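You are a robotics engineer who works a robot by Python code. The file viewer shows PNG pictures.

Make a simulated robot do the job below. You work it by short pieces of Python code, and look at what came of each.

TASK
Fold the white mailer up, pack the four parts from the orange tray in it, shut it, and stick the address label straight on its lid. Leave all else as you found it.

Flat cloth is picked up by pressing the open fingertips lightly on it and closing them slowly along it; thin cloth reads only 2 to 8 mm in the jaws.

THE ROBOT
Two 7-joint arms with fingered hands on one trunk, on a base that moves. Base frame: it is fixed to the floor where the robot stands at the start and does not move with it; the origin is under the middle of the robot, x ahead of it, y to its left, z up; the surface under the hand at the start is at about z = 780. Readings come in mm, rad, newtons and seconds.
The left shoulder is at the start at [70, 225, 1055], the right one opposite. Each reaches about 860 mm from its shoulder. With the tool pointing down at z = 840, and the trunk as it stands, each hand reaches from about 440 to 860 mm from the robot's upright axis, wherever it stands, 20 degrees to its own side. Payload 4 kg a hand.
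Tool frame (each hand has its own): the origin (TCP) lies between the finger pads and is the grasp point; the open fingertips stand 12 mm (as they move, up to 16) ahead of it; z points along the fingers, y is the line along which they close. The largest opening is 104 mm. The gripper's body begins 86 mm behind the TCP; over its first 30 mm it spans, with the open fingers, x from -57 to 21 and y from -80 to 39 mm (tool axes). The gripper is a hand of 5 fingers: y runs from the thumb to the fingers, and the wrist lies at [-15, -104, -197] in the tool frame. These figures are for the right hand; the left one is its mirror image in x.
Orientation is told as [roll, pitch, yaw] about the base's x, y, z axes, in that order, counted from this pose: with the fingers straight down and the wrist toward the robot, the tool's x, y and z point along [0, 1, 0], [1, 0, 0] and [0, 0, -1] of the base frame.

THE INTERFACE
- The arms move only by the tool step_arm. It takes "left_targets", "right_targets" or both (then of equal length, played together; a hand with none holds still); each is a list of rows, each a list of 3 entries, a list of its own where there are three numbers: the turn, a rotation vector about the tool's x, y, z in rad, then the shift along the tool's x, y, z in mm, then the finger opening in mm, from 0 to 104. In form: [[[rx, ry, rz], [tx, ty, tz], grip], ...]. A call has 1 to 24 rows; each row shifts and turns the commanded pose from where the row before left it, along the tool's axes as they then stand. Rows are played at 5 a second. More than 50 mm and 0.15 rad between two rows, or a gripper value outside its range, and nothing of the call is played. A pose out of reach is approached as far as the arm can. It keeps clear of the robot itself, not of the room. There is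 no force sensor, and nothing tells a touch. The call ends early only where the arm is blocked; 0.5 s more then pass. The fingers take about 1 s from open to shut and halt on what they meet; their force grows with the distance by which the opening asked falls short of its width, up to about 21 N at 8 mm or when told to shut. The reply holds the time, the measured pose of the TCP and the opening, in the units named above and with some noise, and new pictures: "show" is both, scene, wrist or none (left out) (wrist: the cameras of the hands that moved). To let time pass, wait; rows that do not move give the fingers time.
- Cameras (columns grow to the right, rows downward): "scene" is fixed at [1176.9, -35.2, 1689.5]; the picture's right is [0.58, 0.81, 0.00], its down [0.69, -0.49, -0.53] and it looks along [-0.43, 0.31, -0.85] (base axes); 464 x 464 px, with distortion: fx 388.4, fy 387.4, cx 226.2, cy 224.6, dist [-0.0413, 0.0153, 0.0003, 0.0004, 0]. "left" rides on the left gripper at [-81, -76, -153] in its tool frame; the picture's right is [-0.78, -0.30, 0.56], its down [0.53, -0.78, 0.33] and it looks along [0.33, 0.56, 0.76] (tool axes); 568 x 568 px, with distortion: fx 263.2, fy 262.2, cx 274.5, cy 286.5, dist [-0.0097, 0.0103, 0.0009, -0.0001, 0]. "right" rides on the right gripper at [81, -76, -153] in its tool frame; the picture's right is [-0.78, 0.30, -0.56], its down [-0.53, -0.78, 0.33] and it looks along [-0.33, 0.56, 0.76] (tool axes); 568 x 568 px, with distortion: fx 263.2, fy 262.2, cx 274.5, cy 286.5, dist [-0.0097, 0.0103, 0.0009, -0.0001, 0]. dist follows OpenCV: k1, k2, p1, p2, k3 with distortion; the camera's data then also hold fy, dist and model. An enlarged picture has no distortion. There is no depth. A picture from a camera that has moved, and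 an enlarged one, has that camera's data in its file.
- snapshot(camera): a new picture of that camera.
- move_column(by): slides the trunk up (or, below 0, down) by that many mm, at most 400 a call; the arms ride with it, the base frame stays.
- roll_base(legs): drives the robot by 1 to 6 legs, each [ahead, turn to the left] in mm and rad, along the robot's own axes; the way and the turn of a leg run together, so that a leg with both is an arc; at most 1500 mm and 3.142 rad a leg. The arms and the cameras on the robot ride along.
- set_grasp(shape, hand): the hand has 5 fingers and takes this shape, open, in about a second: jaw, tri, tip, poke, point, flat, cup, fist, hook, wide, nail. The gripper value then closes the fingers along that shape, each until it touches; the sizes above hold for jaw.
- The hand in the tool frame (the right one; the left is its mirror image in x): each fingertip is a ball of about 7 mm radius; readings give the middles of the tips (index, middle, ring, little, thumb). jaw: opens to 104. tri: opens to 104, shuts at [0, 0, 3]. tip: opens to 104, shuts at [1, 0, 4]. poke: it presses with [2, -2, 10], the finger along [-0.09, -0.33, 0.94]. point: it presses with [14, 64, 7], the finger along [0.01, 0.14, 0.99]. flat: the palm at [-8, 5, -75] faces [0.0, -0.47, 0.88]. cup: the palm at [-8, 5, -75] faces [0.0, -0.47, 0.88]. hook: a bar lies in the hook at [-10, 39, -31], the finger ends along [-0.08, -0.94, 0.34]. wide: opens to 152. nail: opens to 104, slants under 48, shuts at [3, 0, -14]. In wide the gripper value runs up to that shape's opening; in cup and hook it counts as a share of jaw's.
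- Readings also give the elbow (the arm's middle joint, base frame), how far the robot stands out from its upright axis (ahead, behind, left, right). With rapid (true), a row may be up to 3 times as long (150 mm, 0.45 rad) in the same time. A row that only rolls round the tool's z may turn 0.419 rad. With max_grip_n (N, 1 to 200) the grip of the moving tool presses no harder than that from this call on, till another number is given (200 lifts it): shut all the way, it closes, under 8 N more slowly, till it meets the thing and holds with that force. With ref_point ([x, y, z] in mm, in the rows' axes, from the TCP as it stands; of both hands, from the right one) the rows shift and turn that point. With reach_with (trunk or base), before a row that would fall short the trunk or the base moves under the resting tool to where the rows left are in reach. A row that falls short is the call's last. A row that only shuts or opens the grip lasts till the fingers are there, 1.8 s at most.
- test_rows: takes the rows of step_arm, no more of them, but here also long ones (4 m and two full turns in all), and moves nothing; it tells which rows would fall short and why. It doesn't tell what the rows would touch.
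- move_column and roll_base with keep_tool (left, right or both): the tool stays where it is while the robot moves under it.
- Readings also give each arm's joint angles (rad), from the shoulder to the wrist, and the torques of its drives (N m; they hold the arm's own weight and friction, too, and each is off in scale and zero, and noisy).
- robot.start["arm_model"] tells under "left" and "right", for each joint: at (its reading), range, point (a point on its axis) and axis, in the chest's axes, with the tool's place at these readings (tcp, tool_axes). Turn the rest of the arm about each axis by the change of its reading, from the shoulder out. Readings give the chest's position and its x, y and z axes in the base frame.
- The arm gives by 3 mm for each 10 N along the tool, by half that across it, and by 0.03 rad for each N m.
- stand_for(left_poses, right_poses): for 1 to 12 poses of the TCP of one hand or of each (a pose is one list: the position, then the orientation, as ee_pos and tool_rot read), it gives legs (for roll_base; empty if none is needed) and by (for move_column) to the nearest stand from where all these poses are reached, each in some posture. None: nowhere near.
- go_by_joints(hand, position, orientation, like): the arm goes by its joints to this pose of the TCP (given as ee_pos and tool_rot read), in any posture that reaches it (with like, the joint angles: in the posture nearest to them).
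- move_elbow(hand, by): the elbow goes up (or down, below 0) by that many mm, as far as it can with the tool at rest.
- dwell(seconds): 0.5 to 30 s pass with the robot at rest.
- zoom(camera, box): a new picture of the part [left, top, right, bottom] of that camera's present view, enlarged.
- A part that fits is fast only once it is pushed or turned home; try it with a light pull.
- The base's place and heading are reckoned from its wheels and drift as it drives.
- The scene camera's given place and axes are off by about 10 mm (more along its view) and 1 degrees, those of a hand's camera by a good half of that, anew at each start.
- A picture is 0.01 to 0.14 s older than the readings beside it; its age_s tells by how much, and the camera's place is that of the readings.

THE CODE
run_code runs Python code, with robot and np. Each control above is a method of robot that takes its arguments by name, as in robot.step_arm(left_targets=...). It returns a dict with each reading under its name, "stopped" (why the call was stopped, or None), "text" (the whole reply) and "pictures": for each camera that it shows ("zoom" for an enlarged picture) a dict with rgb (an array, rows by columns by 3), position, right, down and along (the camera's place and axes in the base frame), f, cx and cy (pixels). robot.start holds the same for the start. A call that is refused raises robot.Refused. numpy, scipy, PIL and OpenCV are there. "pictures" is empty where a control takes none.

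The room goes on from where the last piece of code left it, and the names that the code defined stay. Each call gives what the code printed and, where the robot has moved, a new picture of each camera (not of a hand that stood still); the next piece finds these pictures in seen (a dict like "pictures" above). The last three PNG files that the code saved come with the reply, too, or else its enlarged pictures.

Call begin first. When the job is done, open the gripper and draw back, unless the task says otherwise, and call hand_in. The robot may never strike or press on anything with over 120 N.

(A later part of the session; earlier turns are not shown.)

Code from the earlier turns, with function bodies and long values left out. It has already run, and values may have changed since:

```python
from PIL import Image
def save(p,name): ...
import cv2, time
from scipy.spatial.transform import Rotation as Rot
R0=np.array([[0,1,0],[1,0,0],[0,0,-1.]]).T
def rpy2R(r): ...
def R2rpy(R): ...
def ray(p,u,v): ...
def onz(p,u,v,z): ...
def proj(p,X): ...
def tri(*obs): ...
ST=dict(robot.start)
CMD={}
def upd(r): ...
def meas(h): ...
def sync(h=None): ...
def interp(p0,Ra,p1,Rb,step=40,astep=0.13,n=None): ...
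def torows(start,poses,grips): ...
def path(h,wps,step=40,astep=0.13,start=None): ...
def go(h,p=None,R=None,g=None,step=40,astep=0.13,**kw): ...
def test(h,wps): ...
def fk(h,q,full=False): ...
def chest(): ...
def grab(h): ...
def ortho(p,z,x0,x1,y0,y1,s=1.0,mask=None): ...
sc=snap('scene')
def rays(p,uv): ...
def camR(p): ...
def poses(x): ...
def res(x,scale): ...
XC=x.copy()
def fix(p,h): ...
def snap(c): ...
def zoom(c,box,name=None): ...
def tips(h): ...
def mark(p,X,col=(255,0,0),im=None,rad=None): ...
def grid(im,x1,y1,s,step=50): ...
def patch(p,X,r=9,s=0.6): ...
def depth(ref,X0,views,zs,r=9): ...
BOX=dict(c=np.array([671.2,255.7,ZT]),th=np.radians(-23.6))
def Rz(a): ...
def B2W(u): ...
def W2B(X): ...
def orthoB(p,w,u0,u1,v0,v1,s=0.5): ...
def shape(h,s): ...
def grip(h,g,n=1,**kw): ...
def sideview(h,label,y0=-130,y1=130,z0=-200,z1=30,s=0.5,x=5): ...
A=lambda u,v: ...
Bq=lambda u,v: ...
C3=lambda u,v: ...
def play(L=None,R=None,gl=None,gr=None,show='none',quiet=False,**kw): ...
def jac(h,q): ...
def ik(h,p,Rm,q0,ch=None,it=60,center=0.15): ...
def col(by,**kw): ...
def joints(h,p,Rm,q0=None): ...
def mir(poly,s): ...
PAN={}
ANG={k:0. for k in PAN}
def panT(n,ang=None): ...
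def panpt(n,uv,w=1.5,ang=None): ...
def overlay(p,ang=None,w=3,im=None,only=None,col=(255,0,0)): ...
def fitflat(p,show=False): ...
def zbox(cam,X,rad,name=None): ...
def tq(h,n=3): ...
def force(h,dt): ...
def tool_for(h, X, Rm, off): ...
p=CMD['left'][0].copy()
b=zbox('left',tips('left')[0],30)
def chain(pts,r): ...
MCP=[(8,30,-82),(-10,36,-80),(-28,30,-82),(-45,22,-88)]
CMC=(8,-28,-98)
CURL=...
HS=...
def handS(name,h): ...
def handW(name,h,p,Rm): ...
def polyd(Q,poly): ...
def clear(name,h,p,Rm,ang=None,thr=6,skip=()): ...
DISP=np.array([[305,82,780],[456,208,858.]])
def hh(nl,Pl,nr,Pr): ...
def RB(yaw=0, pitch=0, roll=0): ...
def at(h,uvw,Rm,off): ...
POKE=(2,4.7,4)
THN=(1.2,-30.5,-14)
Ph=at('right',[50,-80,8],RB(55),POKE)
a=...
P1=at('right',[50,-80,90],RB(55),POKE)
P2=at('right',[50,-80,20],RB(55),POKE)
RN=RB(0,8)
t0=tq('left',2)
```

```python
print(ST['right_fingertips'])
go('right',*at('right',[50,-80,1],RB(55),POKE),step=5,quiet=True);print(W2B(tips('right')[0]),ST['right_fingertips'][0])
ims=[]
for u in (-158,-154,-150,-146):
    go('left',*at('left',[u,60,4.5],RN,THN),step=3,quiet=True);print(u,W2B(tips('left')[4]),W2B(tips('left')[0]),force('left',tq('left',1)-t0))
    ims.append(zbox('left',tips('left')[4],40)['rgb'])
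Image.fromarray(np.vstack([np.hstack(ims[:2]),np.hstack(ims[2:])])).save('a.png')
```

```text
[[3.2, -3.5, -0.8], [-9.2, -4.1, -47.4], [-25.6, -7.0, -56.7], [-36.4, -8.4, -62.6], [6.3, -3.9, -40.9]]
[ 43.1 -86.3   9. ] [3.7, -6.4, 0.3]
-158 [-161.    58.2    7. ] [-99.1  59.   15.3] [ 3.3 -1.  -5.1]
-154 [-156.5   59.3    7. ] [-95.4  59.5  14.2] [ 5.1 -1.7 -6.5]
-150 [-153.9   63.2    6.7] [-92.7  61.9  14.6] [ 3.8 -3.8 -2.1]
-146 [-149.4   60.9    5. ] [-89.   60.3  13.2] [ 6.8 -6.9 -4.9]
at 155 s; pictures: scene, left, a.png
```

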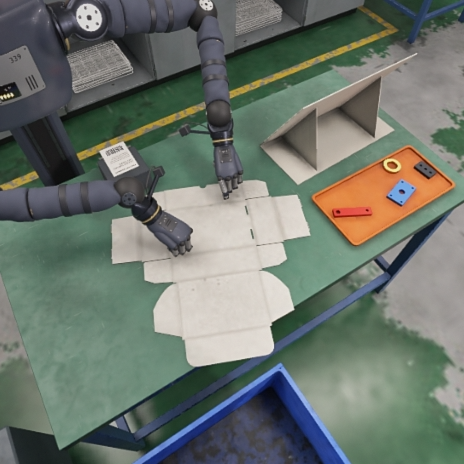

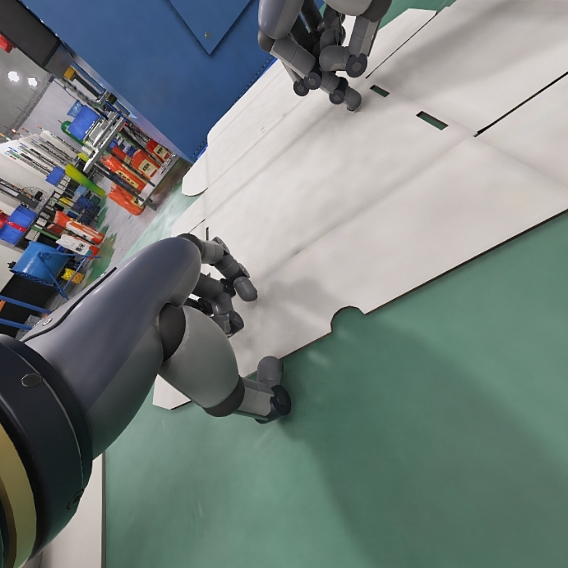

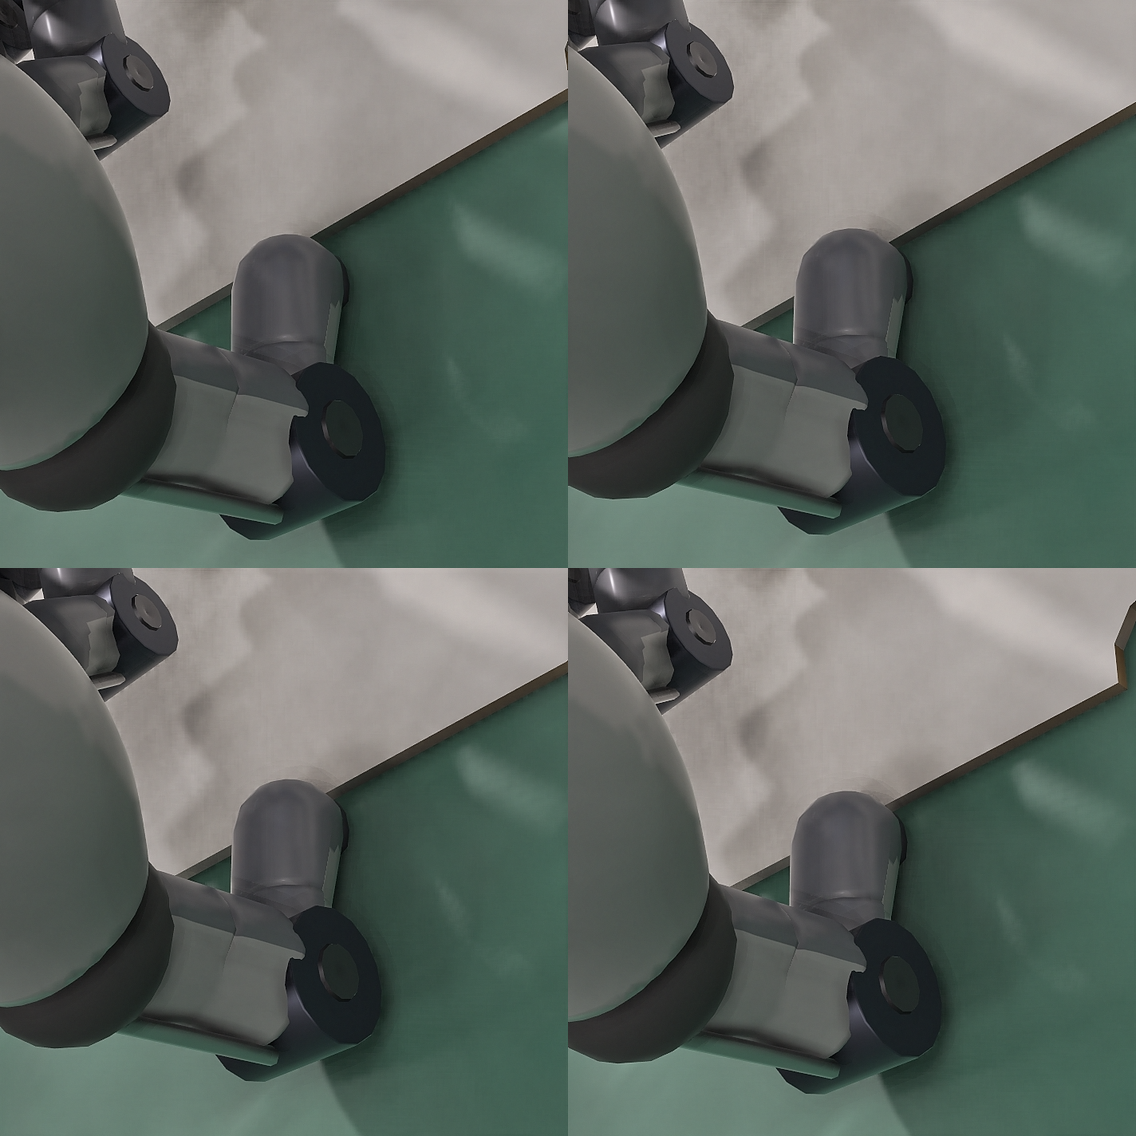

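```python
ims=[]
for u,w in ((-145,8),(-144,12),(-143,17)):
    go('left',*at('left',[u,60,w],RN,THN),step=2,quiet=True);print(u,W2B(tips('left')[4]),W2B(tips('left')[0]),force('left',tq('left',1)-t0))
    ims.append(zbox('left',tips('left')[4],40)['rgb'])
Image.fromarray(np.hstack(ims)).save('a.png')
```

```text
-145 [-147.3   60.9    5.3] [-86.2  59.8  14.3] [ 3.8 -4.9  0.2]
-144 [-142.9   61.1   12.5] [-83.5  60.1  20. ] [-0.7 -1.4  1.7]
-143 [-141.8   61.6   17.5] [-82.3  60.6  25. ] [-0.9 -1.2  0.6]
at 160 s; pictures: scene, left, a.png
```

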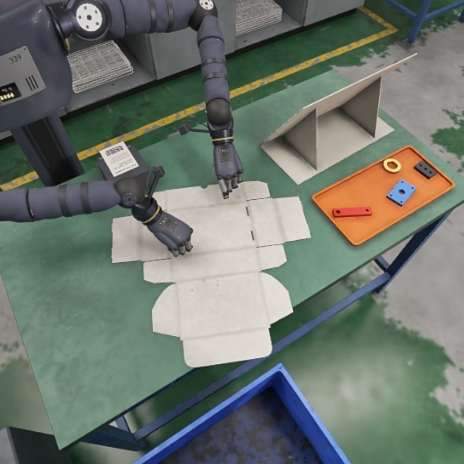

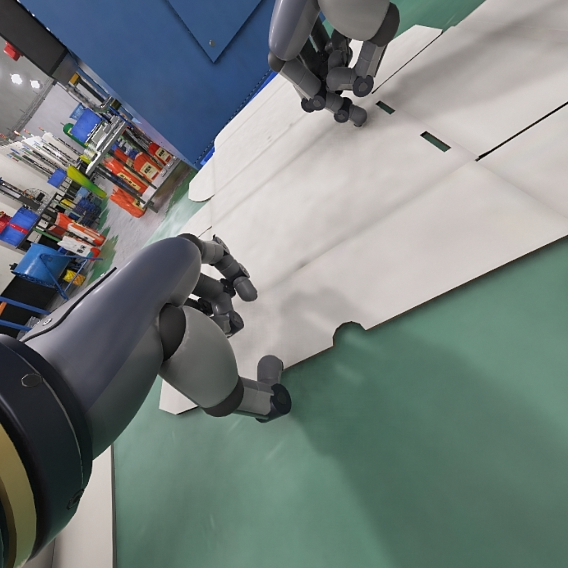

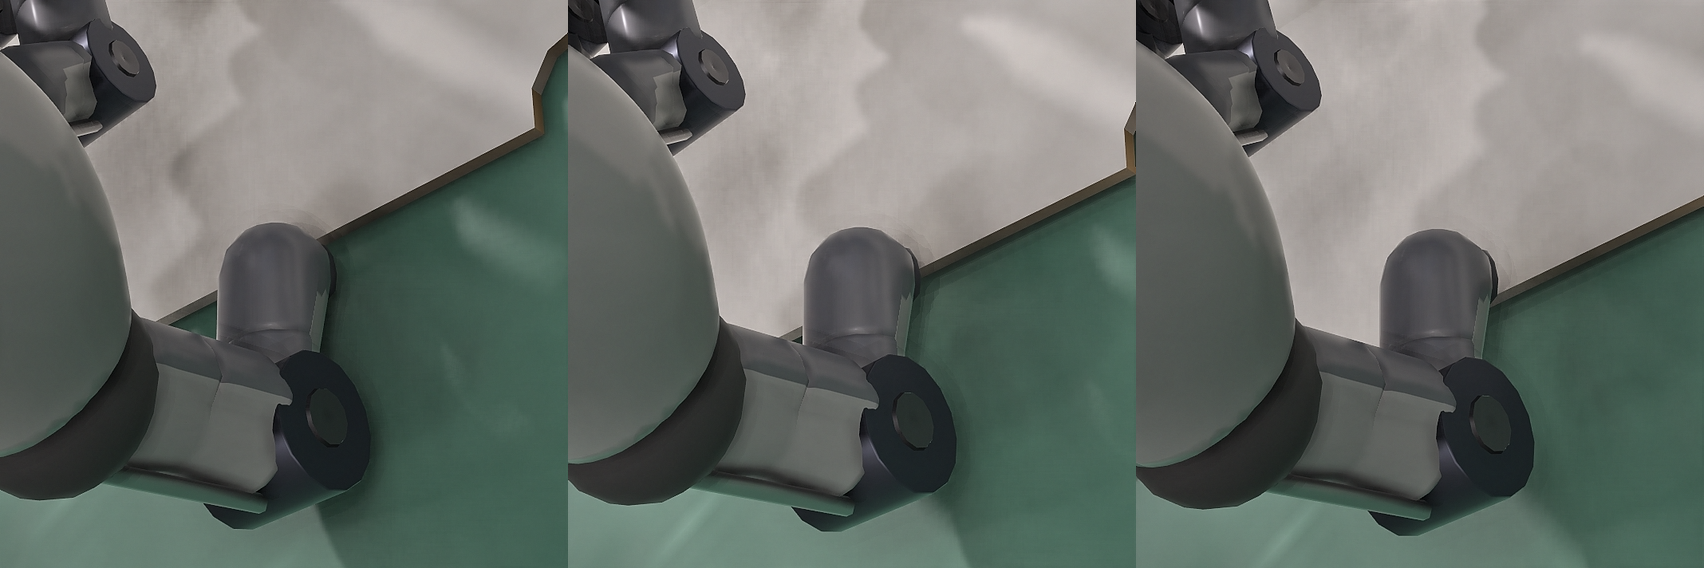

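```python
go('left',*at('left',[-175,60,40],RN,THN),quiet=True)
go('right',*at('right',[50,-80,30],RB(55),POKE),quiet=True)
fitflat(snap('left'));fitflat(snap('scene'));fitflat(snap('left'))
POKE=(3,-3.5,1)
RN=RB(0,10)
Ph=at('right',[45,0,30],RB(60),POKE);Pl=at('left',[-165,45,25],RN,THN)
print(hh('nail48',Pl,'poke',Ph),ik('right',*Ph,ST['right_joint angles']))
go('left',*Pl);go('right',*Ph)
t0r=tq('right',1)
for w in (12,6,2,-1):
    go('right',*at('right',[45,0,w],RB(60),POKE),step=6,quiet=True);print(w,W2B(tips('right')[0]),force('right',tq('right',1)-t0r),ST['right_fingertips'][0])
go('left',*at('left',[-163,45,12],RN,THN),step=5,quiet=True);t0=tq('left',2)
for u,w in ((-163,6),(-163,4),(-157,4),(-153,4),(-149,4)):
    go('left',*at('left',[u,45,w],RN,THN),step=3,quiet=True);print(u,w,W2B(tips('left')[4]),ST['left_fingertips'][4],force('left',tq('left',1)-t0))
zbox('left',tips('left')[4],40,'a.png')
```

```text
left cc 0.69 [677.6 256.  782. ] -26.78
scene cc 0.83 [677.3 254.  782. ] -26.59
left cc 0.70 [677.6 256.  782. ] -26.78
(85, 'palm', 'cam') (array([ 1.2, -0.4, -1.4,  0.5,  0.9, -0.8,  0.5]), np.float64(0.09990292634985073), np.float64(0.0), array([ 451.2,  -78.6, 1057.9]))
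left pos [582.3 358.2 799.1] err [2.2 1.3 0.6] aerr 0.003 grip 45.1 q [ 0.5  1.4 -1.   1.9  1.2 -0.3  0.1]
NOTE ["right hand out of reach, approached as far as the arm can: row 3 (row 3: the arm would meet the robot's body; short by 13.0 mm and 0.0 rad)"]
Traceback (most recent call last):
  File "code37", line 9, in <module>
    go('left',*Pl);go('right',*Ph)
                   ~~^^^^^^^^^^^^^
  File "code3", line 59, in go
    return play(L=ps,gl=g,**kw) if h=='left' else play(R=ps,gr=g,**kw)
                                                  ~~~~^^^^^^^^^^^^^^^^
  File "code25", line 24, in play
    raise RuntimeError('move cut short: %s %s'%(r.get('stopped'),[(h,ST[h+'_ee_pos'],ST[h+'_tool_rot']) for h in P]))
RuntimeError: move cut short: None [('right', [716.1, 225.8, 813.5], [0.0, 0.002, 0.569])]
at 163 s; pictures: scene, right, left
```

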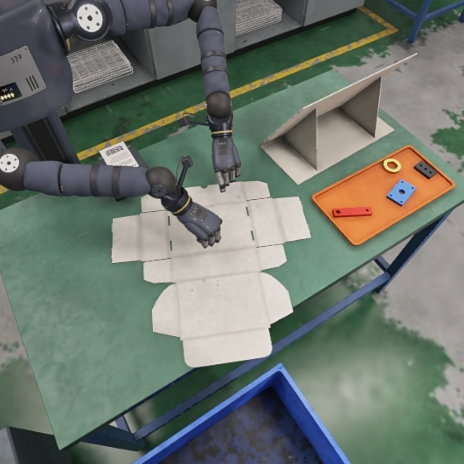

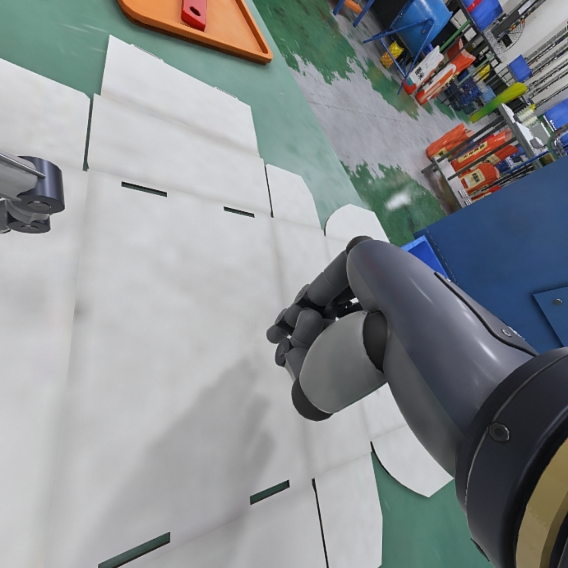

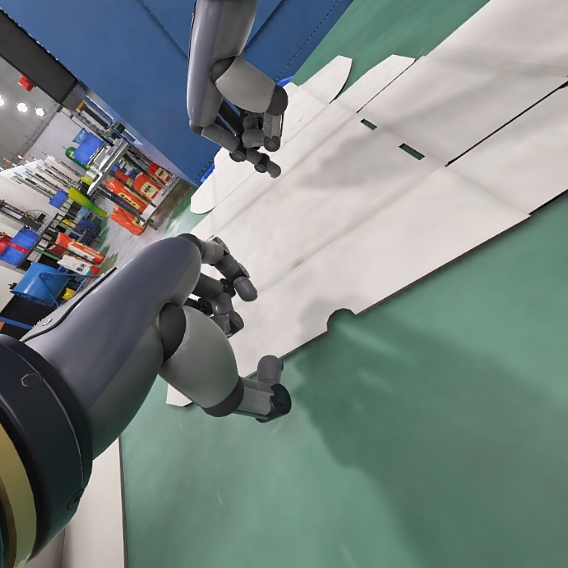

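```python
RH=RB(60,18);Ph=at('right',[0,-5,30],RH,POKE)
print(hh('nail48',at('left',[-145,45,5],RN,THN),'poke',Ph),ik('right',*Ph,ST['right_joint angles']))
go('right',*Ph)
t0r=tq('right',1)
for w in (12,6,2,-1):
    go('right',*at('right',[0,-5,w],RH,POKE),step=6,quiet=True);print(w,W2B(tips('right')[0]),force('right',tq('right',1)-t0r),ST['right_fingertips'][0])
go('left',*at('left',[-163,45,12],RN,THN),step=5,quiet=True);t0=tq('left',2)
for u,w in ((-163,6),(-163,4),(-157,4),(-153,4),(-149,4)):
    go('left',*at('left',[u,45,w],RN,THN),step=3,quiet=True);print(u,w,W2B(tips('left')[4]),ST['left_fingertips'][4],force('left',tq('left',1)-t0))
zbox('left',tips('left')[4],40,'a.png')
```

```text
(52, 'cam', 'cam') (array([ 1. , -0.2, -1.4,  1.1,  0.2, -0.9,  1. ]), np.float64(1.4492202568871752e-15), np.float64(0.19942561177999454), array([ 447.1, -140.5,  993.7]))
right pos [682.8 247.9 811.8] err [ 3.3 -2.8 -2.2] aerr 0.005 grip 0.1 q [ 1.1 -0.2 -1.6  1.1  0.3 -0.8  1.1]
12 [ 6.4 -2.6  9.8] [-2.  -2.6  1.1] [1.6, 0.1, 3.2]
6 [ 7.5 -3.3  6. ] [-3.1 -1.1 -4.3] [2.1, -0.7, 3.6]
2 [ 5.8 -2.8  6.2] [ -1.8  -0.3 -10.1] [1.9, 0.5, 2.5]
-1 [ 5.8 -1.9  7.7] [ -0.1   4.1 -18.4] [1.8, 0.0, 3.4]
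-163 6 [-160.7   47.6    6.2] [-0.6, -29.6, -14.9] [ 3.9 -1.2 -5.4]
-163 4 [-161.    46.8    5.7] [-1.1, -30.2, -14.5] [ 2.7  0.1 -8. ]
-157 4 [-159.9   46.7    6.6] [-1.1, -32.6, -14.7] [ 4.7 -1.8 -8.5]
-153 4 [-153.9   45.6    6. ] [-1.8, -30.8, -14.4] [ 4.7 -1.9 -4.8]
-149 4 [-153.1   47.5    5.7] [-0.4, -31.6, -14.2] [ 9.1 -3.4 -6.2]
at 180 s; pictures: scene, right, left, a.png
```

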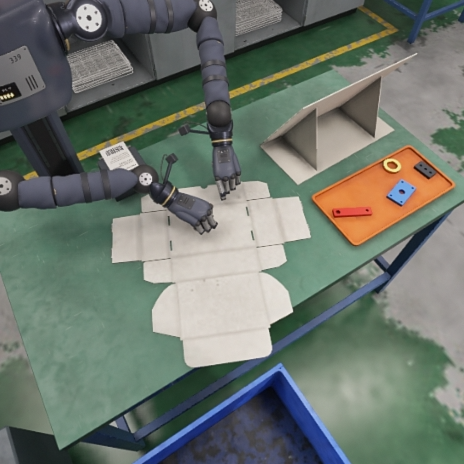

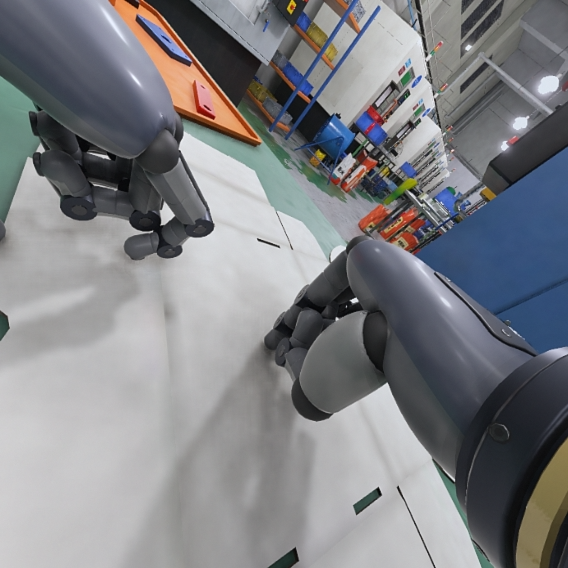

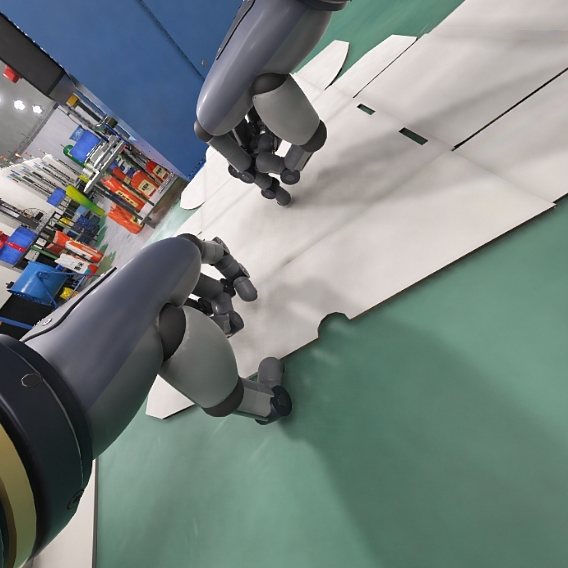

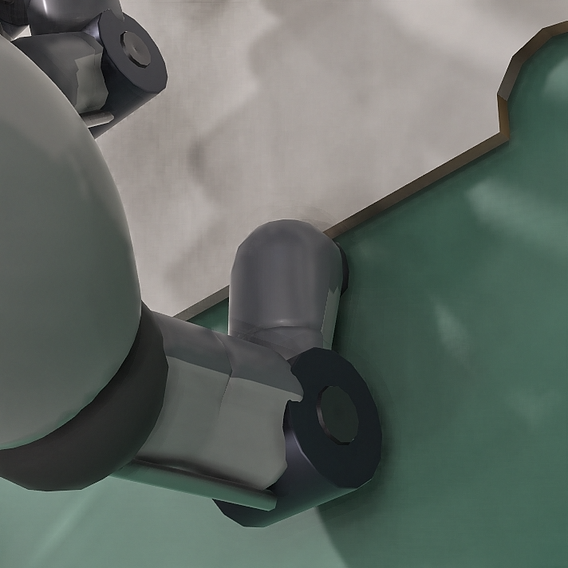

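```python
ims=[]
for u,w in ((-146,5),(-145,9),(-145,12),(-145,16)):
    go('left',*at('left',[u,45,w],RN,THN),step=1.5,quiet=True);print(u,w,W2B(tips('left')[4]),ST['left_fingertips'][4],force('left',tq('left',1)-t0))
    ims.append(zbox('left',tips('left')[4],40)['rgb'])
Image.fromarray(np.vstack([np.hstack(ims[:2]),np.hstack(ims[2:])])).save('a.png')
```

```text
-146 5 [-150.    46.7    7.2] [-1.2, -30.5, -15.6] [13.3 -5.6 -6.8]
-145 9 [-151.1   48.1    6. ] [-0.4, -31.4, -14.2] [12.  -6.8 -1.2]
-145 12 [-150.1   47.1   10.4] [-1.2, -29.4, -14.9] [ 7.8 -6.6  1.1]
-145 16 [-151.9   47.9   13.2] [-0.5, -30.9, -15.4] [ 9.8 -6.2  0. ]
at 186 s; pictures: scene, left, a.png
```

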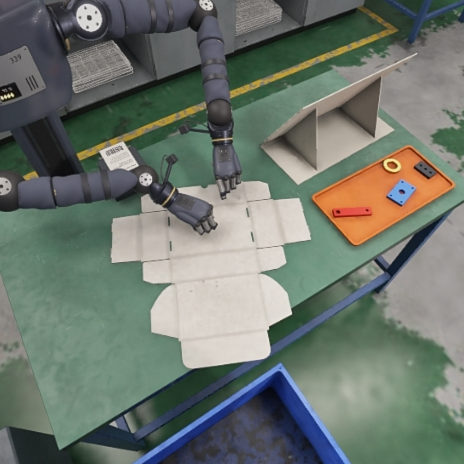

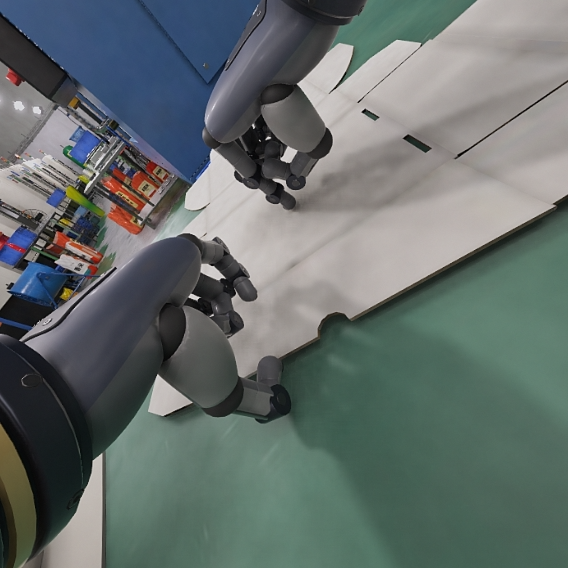

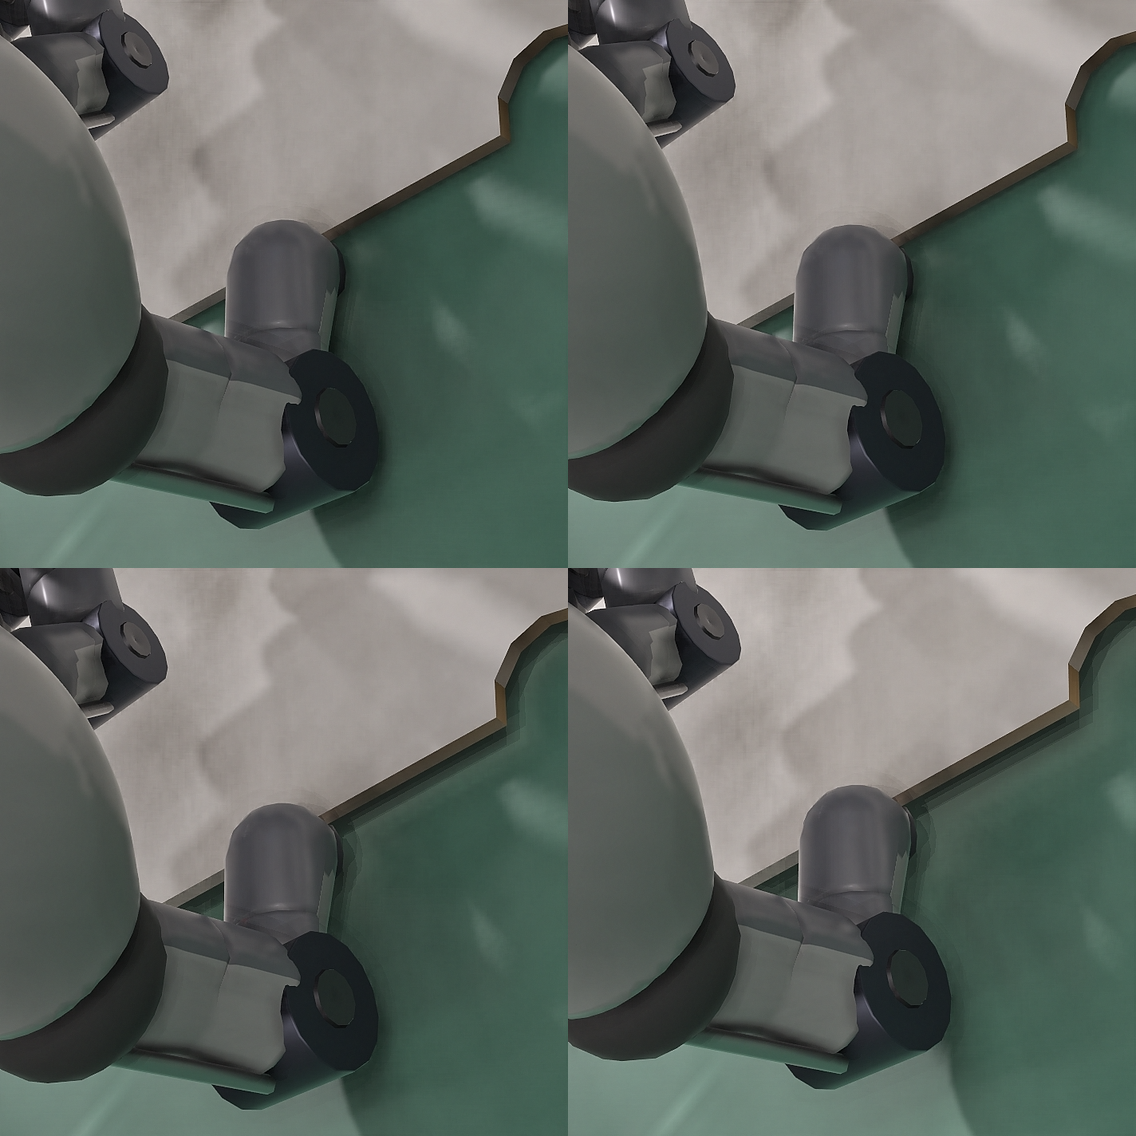

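```python
def arcF(a,r=72): # nail edge at radius r, angle a -> thumb tip centre
    t=np.radians(a);return [-76-r*np.cos(t)+3,45,r*np.sin(t)+8]
ps=[at('left',arcF(a,72-a*0.02),RN,THN) for a in np.arange(8,31,2.5)]
play(L=ps);print(W2B(tips('left')[4]),force('left',tq('left',1)-t0))
a=zbox('left',tips('left')[4],60)
ps=[at('left',arcF(a,72-a*0.03),RN,THN) for a in np.arange(33,54,2.5)]
play(L=ps);print(W2B(tips('left')[4]),force('left',tq('left',1)-t0))
b=zbox('left',tips('left')[4],60)
Image.fromarray(np.hstack([a['rgb'],b['rgb']])).save('a.png')
```

```text
left pos [605.  348.6 816.7] err [-2.3  5.4 -1. ] aerr 0.006 grip 45.5 q [ 0.5  1.4 -0.9  1.9  1.2 -0.5  0.1]
[-139.6   49.3   44.6] [14.5 -7.6 -4.6]
left pos [622.6 336.7 839.6] err [-1.8  2.1  1.9] aerr 0.004 grip 44.9 q [ 0.6  1.3 -0.9  1.9  1.2 -0.6  0.1]
[-117.9   46.1   67.1] [12.2 -5.5 -7.2]
at 191 s; pictures: scene, left, a.png
```

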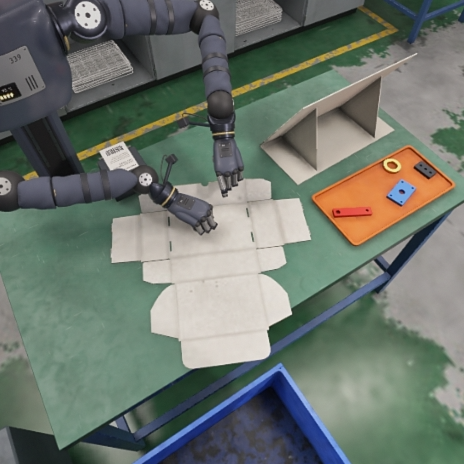

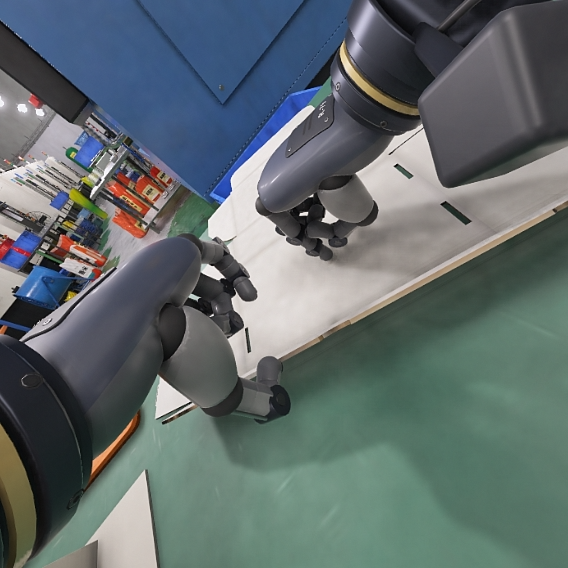

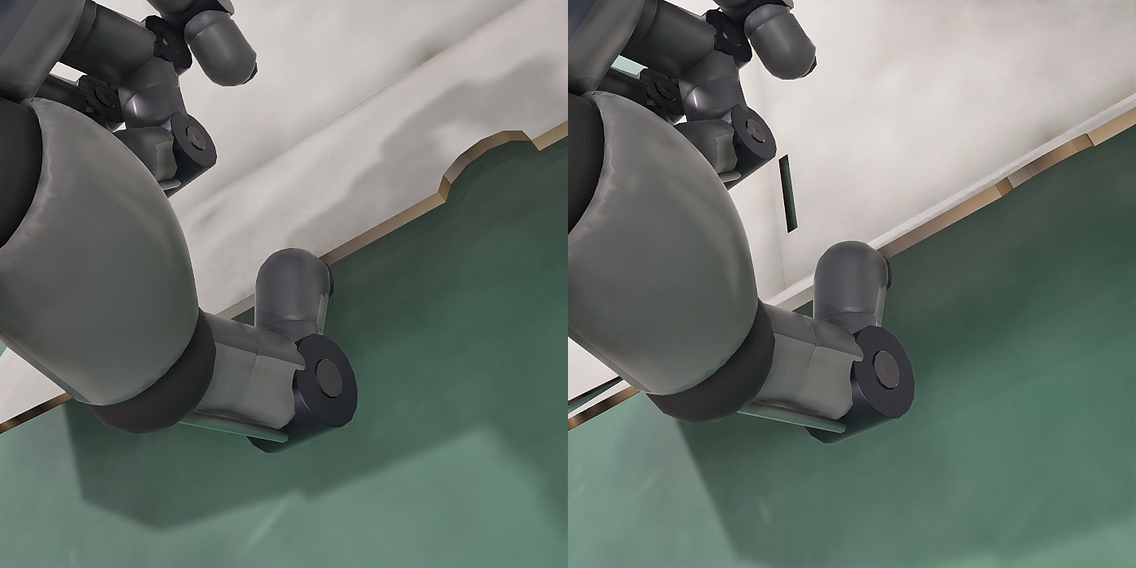

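```python
ps=[at('left',arcF(a,r),RN,THN) for a,r in ((52,74),(50,78),(47,84),(44,92),(42,105),(42,125))]
play(L=ps)
go('left',*at('left',[-190,80,130],RB(0,0),THN))
def edgefit(pics,names,fitpose=False,ang=None,sig=(3,1.5),verbose=True,use=None,w=3):
    pass
ANG['F']=30
pl=snap('left');ps_=zbox('scene',B2W([0,0,20]),300)
Image.fromarray(np.hstack([cv2.resize(overlay(q,only=['base','F','eFL','eFR','oL','oR']),(800,800)) for q in (pl,ps_)])).save('a.png')
```

```text
left pos [579.6 358.7 864.2] err [ 0.3  1.4 -1. ] aerr 0.005 grip 46.2 q [ 0.5  1.5 -0.9  2.   1.4 -0.4  0. ]
left pos [569.7 402.4 897.3] err [-2.1  2.1 -0.7] aerr 0.004 grip 46.2 q [ 0.6  1.6 -0.8  1.9  1.6 -0.8 -0.1]
at 194 s; pictures: scene, left, a.png
```

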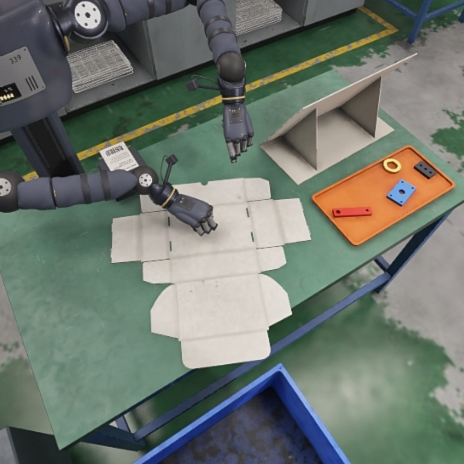

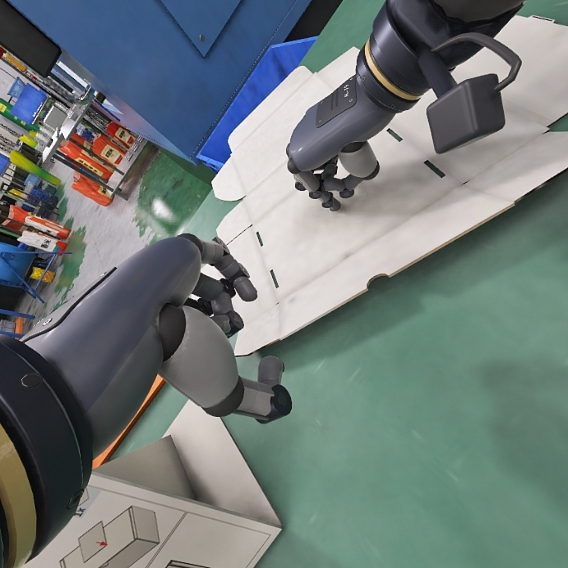

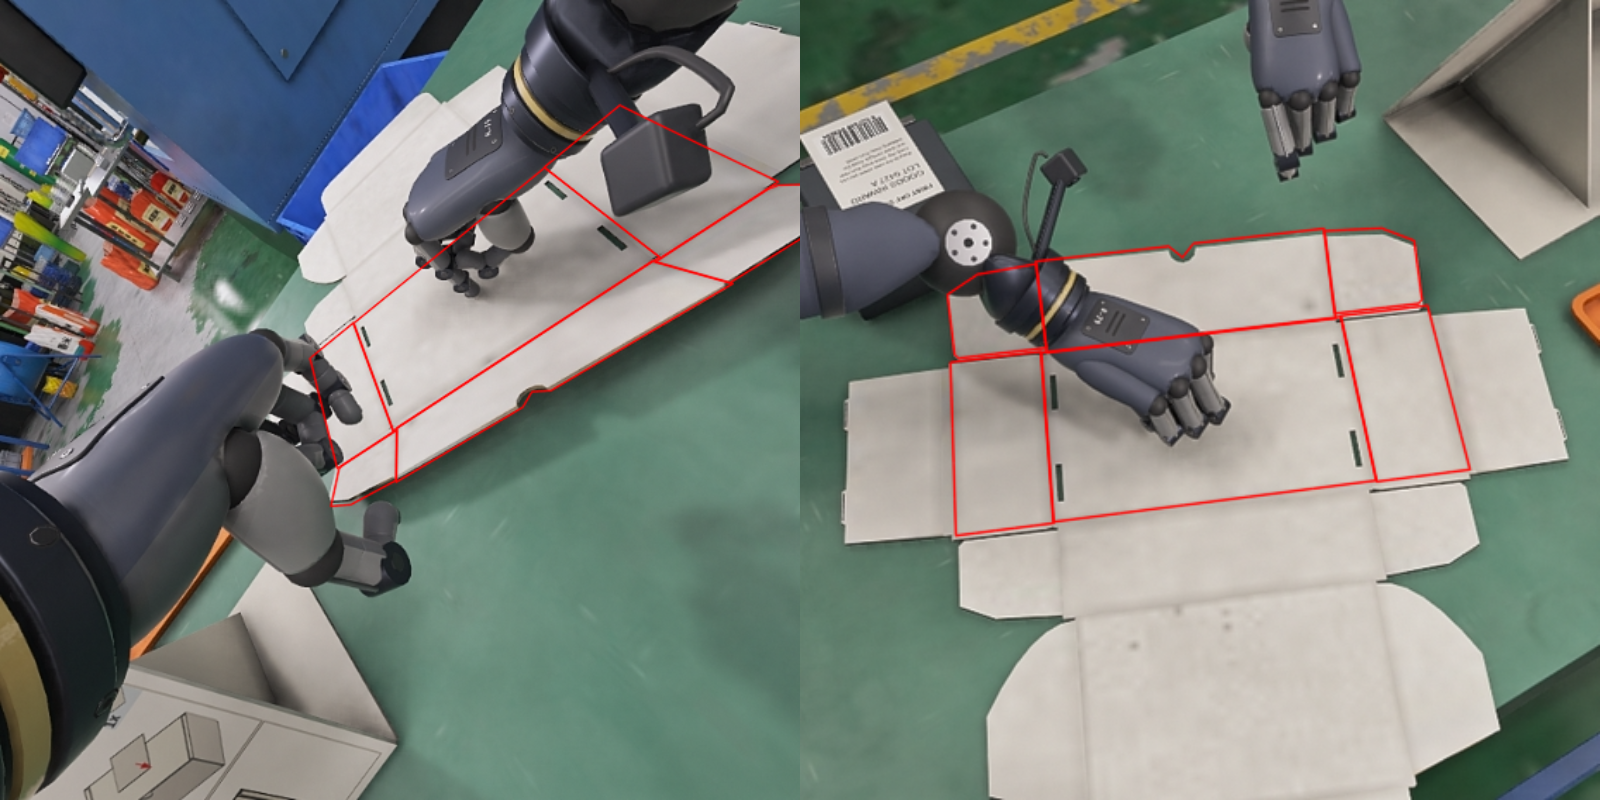

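```python
XC[3:6]+=np.array([0.56,0.33,0.76])*0.02;XC[9:12]+=np.array([-0.56,0.33,0.76])*0.02;XC[15:18]+=np.array([0,0.5325,0.8465])*0.02
S=fix(sc if not sc.get('fixed') else robot.snapshot(camera='scene')['pictures']['scene'],'scene')
ZT=780.;BOX['c'][2]=ZT;DISP[:,2]=[780,857]
fitflat(snap('scene'))
ANG['F']=32
RH=RB(60,18)
play(R=path('right',[at('right',[0,-5,25],RH,POKE),at('right',[35,-60,25],RH,POKE)]))
POKE=(1.8,0,3.3)
go('right',*at('right',[35,-60,6],RH,POKE),step=6);print(W2B(tips('right')[0]))
RN=RB(0,5)
def onp(n,uv,w,**a): return panpt(n,uv,w,dict(ANG,**a))[0]
pre=[at('left',[-165,70,60],RN,THN),at('left',[-160,70,18],RN,THN),at('left',onp('F',(-140,70),-9,F=30),RN,THN)]
arc=[at('left',onp('F',(-140,70),-7,F=a),RN,THN) for a in np.arange(32,116,4)]
for P,a in list(zip(pre,[32]*3))+list(zip(arc,np.arange(32,116,4)))[::5]: print(a,clear('nail48','left',*P,dict(ANG,F=a)),hh('nail48',P,'poke',CMD['right']),clear('poke','right',*CMD['right'],dict(ANG,F=a)))
```

```text
scene cc 0.81 [679.7 251.8 780. ] -27.27
right pos [689.6 178.2 806. ] err [ 2.1 -3.4 -1. ] aerr 0.008 grip 0.1 q [ 1.1  0.  -1.6  1.3  0.3 -0.8  1.1]
right pos [686.  179.2 792.7] err [ 2.5 -1.2  3.6] aerr 0.015 grip 0.1 q [ 1.1  0.  -1.6  1.3  0.2 -0.8  1.1]
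[ 37.3 -59.7   9.6]
32 [] (140, 'cam', 'cam') [('index', 'table', 0), ('index', 'base', -3)]
32 [('index', 'F', -2), ('middle', 'F', -6), ('ring', 'F', -2), ('little', 'F', 4)] (126, 'cam', 'cam') [('index', 'table', 0), ('index', 'base', -3)]
32 [('thumb', 'F', 5)] (111, 'cam', 'cam') [('index', 'table', 0), ('index', 'base', -3)]
32 [('thumb', 'F', 0)] (111, 'cam', 'cam') [('index', 'table', 0), ('index', 'base', -3)]
52 [('thumb', 'F', 0)] (108, 'cam', 'cam') [('index', 'table', 0), ('index', 'base', -3)]
72 [('thumb', 'F', 0)] (103, 'cam', 'cam') [('index', 'table', 0), ('index', 'base', -3)]
92 [('thumb', 'F', 0)] (98, 'cam', 'cam') [('index', 'table', 0), ('index', 'base', -3)]
112 [('thumb', 'F', 0)] (91, 'cam', 'cam') [('index', 'table', 0), ('index', 'base', -3)]
at 196 s; pictures: scene, right
```

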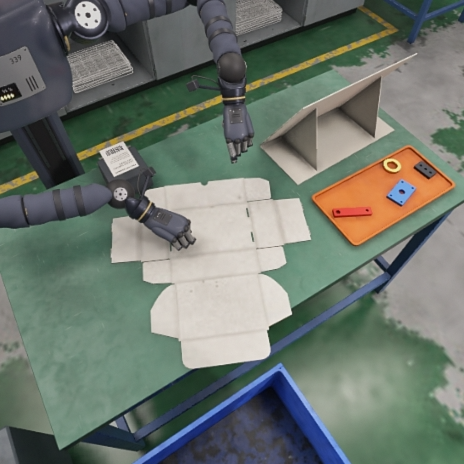

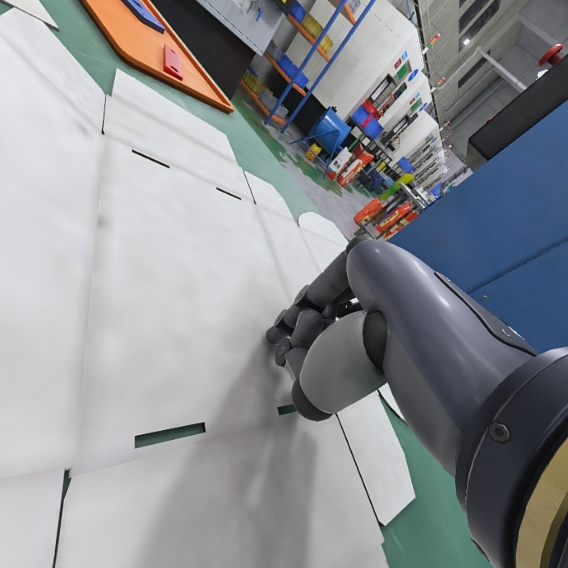

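```python
R2=RB(0,20)
pre=[at('left',[-152,60,70],R2,THN),at('left',[-151,60,30],R2,THN),at('left',onp('F',(-141,60),-8,F=31),R2,THN)]
aa=np.arange(33,118,4)
arc=[at('left',onp('F',(-141,60),-6.5,F=a),RB(0,20-min(15,(a-33)*0.3)),THN) for a in aa]
for P,a in list(zip(pre,[32]*3))+list(zip(arc,aa))[::7]: print(a,clear('nail48','left',*P,dict(ANG,F=a)),hh('nail48',P,'poke',CMD['right']))
play(L=path('left',pre,step=15))
play(L=arc)
print(W2B(tips('left')[4]))
ANG['F']=117
pl=snap('left');pr=snap('right')
Image.fromarray(np.hstack([cv2.resize(overlay(q,only=['base','F','eFL','eFR','oL','oR']),(800,800)) for q in (pl,pr)])).save('a.png')
```

```text
32 [] (141, 'index', 'palm')
32 [] (138, 'cam', 'cam')
32 [('thumb', 'F', 3)] (126, 'cam', 'cam')
33 [('thumb', 'F', 0)] (125, 'cam', 'cam')
61 [('thumb', 'F', 0)] (105, 'cam', 'cam')
89 [('thumb', 'F', 0)] (91, 'cam', 'cam')
117 [('thumb', 'F', 0)] (81, 'cam', 'cam')
left pos [619.1 355.7 802.8] err [ 3.   2.2 -1.3] aerr 0.008 grip 45.8 q [ 0.5  1.4 -1.   1.8  1.5 -0.2 -0.3]
left pos [690.1 319.2 831.6] err [ 1.9  2.9 -0.2] aerr 0.004 grip 45.5 q [ 0.8  1.1 -1.   1.6  1.3 -0.8 -0. ]
[-54.4  64.8  64. ]
at 203 s; pictures: scene, left, a.png
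```

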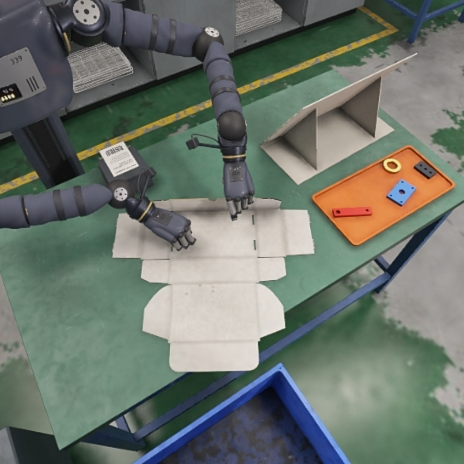

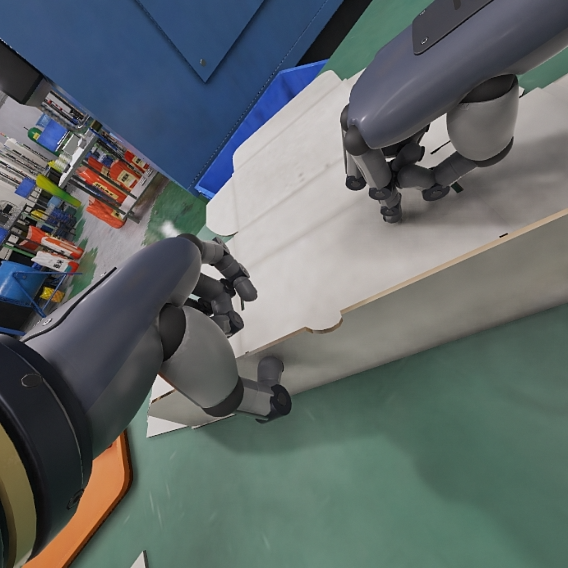

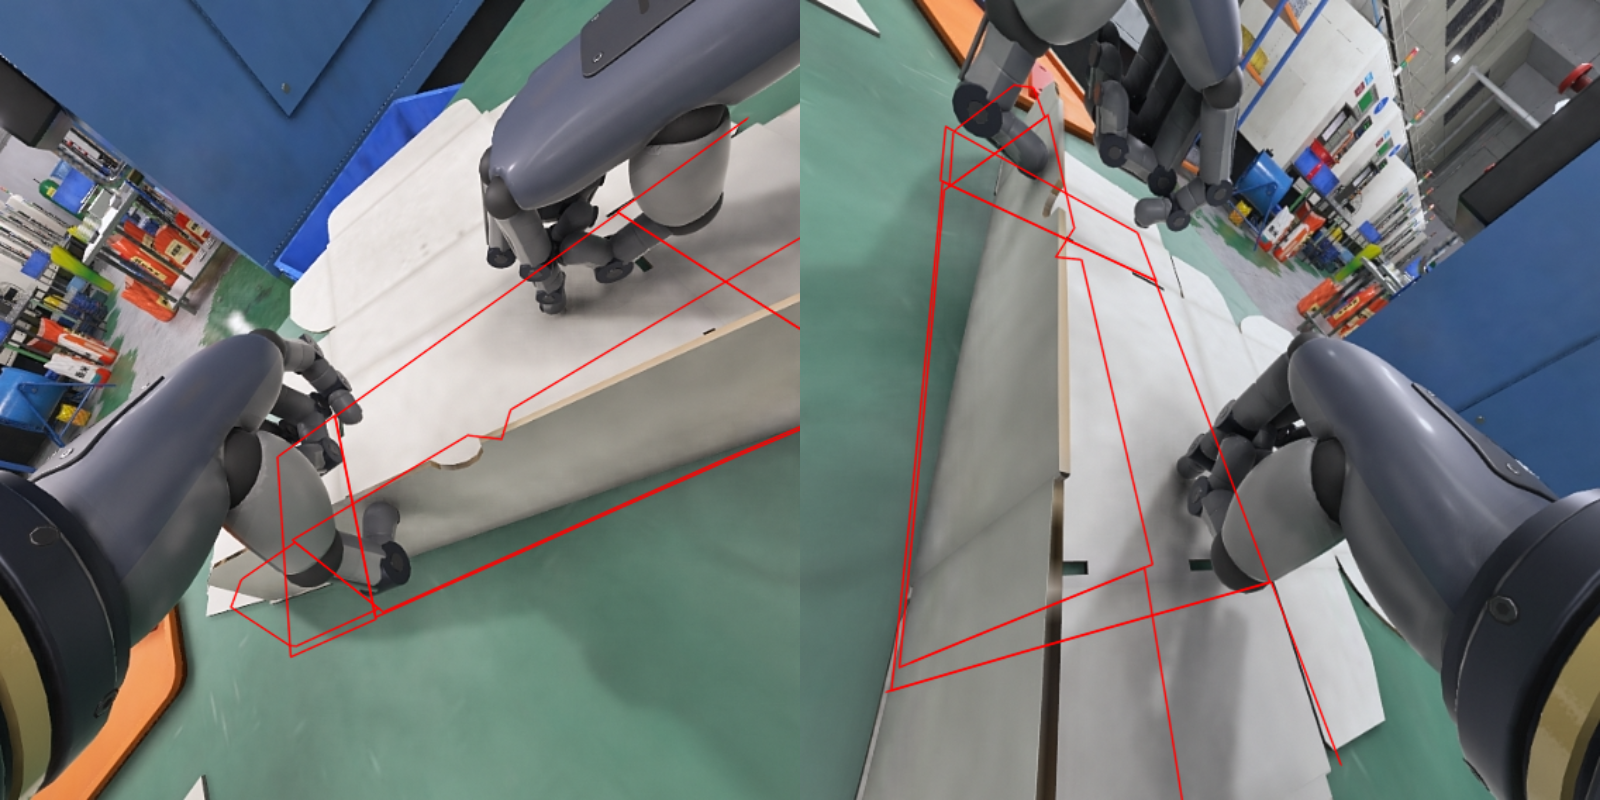

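```python
play(L=path('left',[at('left',[-100,60,62],RB(0,5),THN),at('left',[-105,60,110],RB(0,5),THN),at('left',[-120,60,190],RB(0,0),THN)],step=20))
play(R=path('right',[at('right',[35,-60,120],RH,POKE),([600,-40,960],rpy2R([0,0,0.8]))]))
SLOTS=[[(u-16,v-2.4),(u+16,v-2.4),(u+16,v+2.4),(u-16,v+2.4)] for u in(-40,40) for v in(-111.5,111.5)]
def samples(n):
    poly=np.array(PAN[n][3],float);par,pt,ax,_=PAN[n];out=[]
    polys=[poly] if n!='base' else [np.array(s_,float) for s_ in SLOTS]
    hinges=[(PAN[k][1],PAN[k][2]) for k in PAN if k==n or PAN[k][0]==n] if n!='base' else []
    for poly in polys:
      for a,b in zip(poly,np.roll(poly,-1,0)):
        L=np.linalg.norm(b-a);onh=False
        for hp,ha in hinges:
            k=0 if ha[1]!=0 else 1
            if abs(a[k]-hp[k])<0.1 and abs(b[k]-hp[k])<0.1: onh=True
        if onh or L<2: continue
        m=max(1,int(L/5))
        for t in (np.arange(m)+.5)/m: out.append(np.r_[a+(b-a)*t,(b-a)/L])
    return np.array(out)
SAMP={n:samples(n) for n in PAN}
def prep(p,sig):
    g=p['rgb'].astype(np.float32);g=np.log(g[...,0]*0.6+g[...,2]*0.4+25);g=cv2.GaussianBlur(g,(0,0),sig)
    return cv2.Sobel(g,cv2.CV_32F,1,0)/8*sig,cv2.Sobel(g,cv2.CV_32F,0,1)/8*sig
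def visible(P,o,ang,me,Ti):
    ok=np.ones(len(P),bool)
    for n in PAN:
        if n==me: continue
        T=Ti[n];Q=P@T[:3,:3].T+T[:3,3];c=T[:3,:3]@o+T[:3,3]
        dz=c[2]-Q[:,2];t=(1.5-Q[:,2])/np.where(np.abs(dz)<1e-6,1e-6,dz);k=(t>0)&(t<1)&(np.abs(Q[:,2]-1.5)>2.5)
        if k.any():
            X=Q[k,:2]+(c[:2]-Q[k,:2])*t[k,None];ok[np.where(k)[0][polyd(X,PAN[n][3])==0]]=False
    return ok
def score(pics,G,names,ang,vis=None):
    tot=0;Ti=None
    for ip,(p,(gx,gy)) in enumerate(zip(pics,G)):
        o=W2B(p['position'])
        for n in names:
            sm=SAMP[n]
            if len(sm)==0: continue
            T=panT(n,ang);w=3. if (T[:3,2]@(o-(T[:3,:3]@np.r_[sm[0,:2],1.5]+T[:3,3])))>0 else 0.
            P=np.c_[sm[:,:2],np.full(len(sm),w)]@T[:3,:3].T+T[:3,3];D=sm[:,2:]@T[:3,:2].T
            if vis is not None:
                if (ip,n) not in vis:
                    if Ti is None: Ti={k:np.linalg.inv(panT(k,ang)) for k in PAN}
                    vis[(ip,n)]=visible(P,o,ang,n,Ti)
                k=vis[(ip,n)];P=P[k];D=D[k]
                if len(P)==0: continue
            W=B2W(P);c=W-p['position'];dep=c@p['along'];a=proj(p,W);d=proj(p,B2W(P+D))-a;d/=np.linalg.norm(d,axis=1)[:,None]+1e-9
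            H,Wd=gx.shape;k=(dep>20)&(a[:,0]>1)&(a[:,1]>1)&(a[:,0]<Wd-2)&(a[:,1]<H-2)
            if not k.any(): continue
            a=a[k].astype(np.float32);d=d[k]
            X=cv2.remap(gx,a[:,:1],a[:,1:],cv2.INTER_LINEAR)[:,0];Y=cv2.remap(gy,a[:,:1],a[:,1:],cv2.INTER_LINEAR)[:,0]
            e=np.abs(X*d[:,1]-Y*d[:,0])-1.5*np.abs(X*d[:,0]+Y*d[:,1]);tot+=np.sum(np.tanh(np.maximum(e,0)/0.08))
    return tot
def desc(n): return [n]+[d for k in PAN if PAN[k][0]==n for d in desc(k)]
def fitpose(pics,names,rng=8,arng=4):
    from scipy.optimize import minimize
    for sig,k in((5,1),(2.5,0.4),(1.2,0.15)):
        G=[prep(p,sig) for p in pics];c0=BOX['c'].copy();th0=BOX['th'];vis={}
        def f(x):
            BOX['c']=c0+[x[0],x[1],0];BOX['th']=th0+np.radians(x[2]*0.4);return -score(pics,G,names,ANG,vis)
        f([0,0,0])
        s=minimize(f,np.zeros(3),method='Nelder-Mead',options=dict(initial_simplex=np.vstack([np.zeros(3),np.diag([rng*k,rng*k,arng*k/0.4])]),xatol=0.1,fatol=0.1,maxfev=120));f(s.x)
    print('pose',BOX['c'],'%.2f'%np.degrees(BOX['th']),'score %.0f'%-s.fun)
def fitang(pics,n,lo,hi,names=None,step=1.5,sig=1.5):
    G=[prep(p,sig) for p in pics];aa=np.arange(lo,hi+.01,step);names=names or [n]
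    sc_=np.array([score(pics,G,names,dict(ANG,**{n:a}),{}) for a in aa]);k=int(np.argmax(sc_));ANG[n]=float(aa[k])
    far=np.abs(aa-aa[k])>8
    print(n,'%.0f'%aa[k],'(score %.0f, next %.0f at %.0f)'%((sc_[k],)+((sc_[far].max(),aa[far][np.argmax(sc_[far])]) if far.any() else (0,0))))
def show(pics,name='a.png',only=None,size=760,w=1.5):
    ims=[]
    for p in pics:
        k=size/p['rgb'].shape[0];q=dict(p);q['rgb']=cv2.resize(p['rgb'],(size,size),interpolation=cv2.INTER_CUBIC);q['f']=p['f']*k;q['fy']=p.get('fy',p['f'])*k;q['cx']=(p['cx']+.5)*k-.5;q['cy']=(p['cy']+.5)*k-.5
        ims.append(overlay(q,only=only,w=w))
    Image.fromarray(np.hstack(ims)).save(name)
BOX['th']=np.radians(-34);BOX['c']=BOX['c']+[8,5,0]
pics=[zbox('scene',B2W([60,0,20]),330),snap('left'),snap('right')]
flat=[n for n in PAN if n not in desc('F')]
fitpose(pics,flat);fitpose(pics,flat);fitang(pics,'F',40,110,desc('F'));show(pics,size=640)
```

```text
left pos [630.7 348.5 954.9] err [ 2.5  1.3 -1.1] aerr 0.006 grip 45.5 q [ 1.   1.3 -0.8  1.9  1.4 -1.1  0. ]
right pos [603.6 -43.7 958.7] err [ 3.6 -3.7 -1.3] aerr 0.009 grip 0.1 q [ 1.5  0.7 -1.4  2.   1.2 -1.1  0.6]
pose [697.4 253.2 780. ] -33.88 score 896
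pose [697.5 253.2 780. ] -33.87 score 896
F 60 (score 226, next 108 at 50)
at 209 s; pictures: scene, right, left, a.png
```

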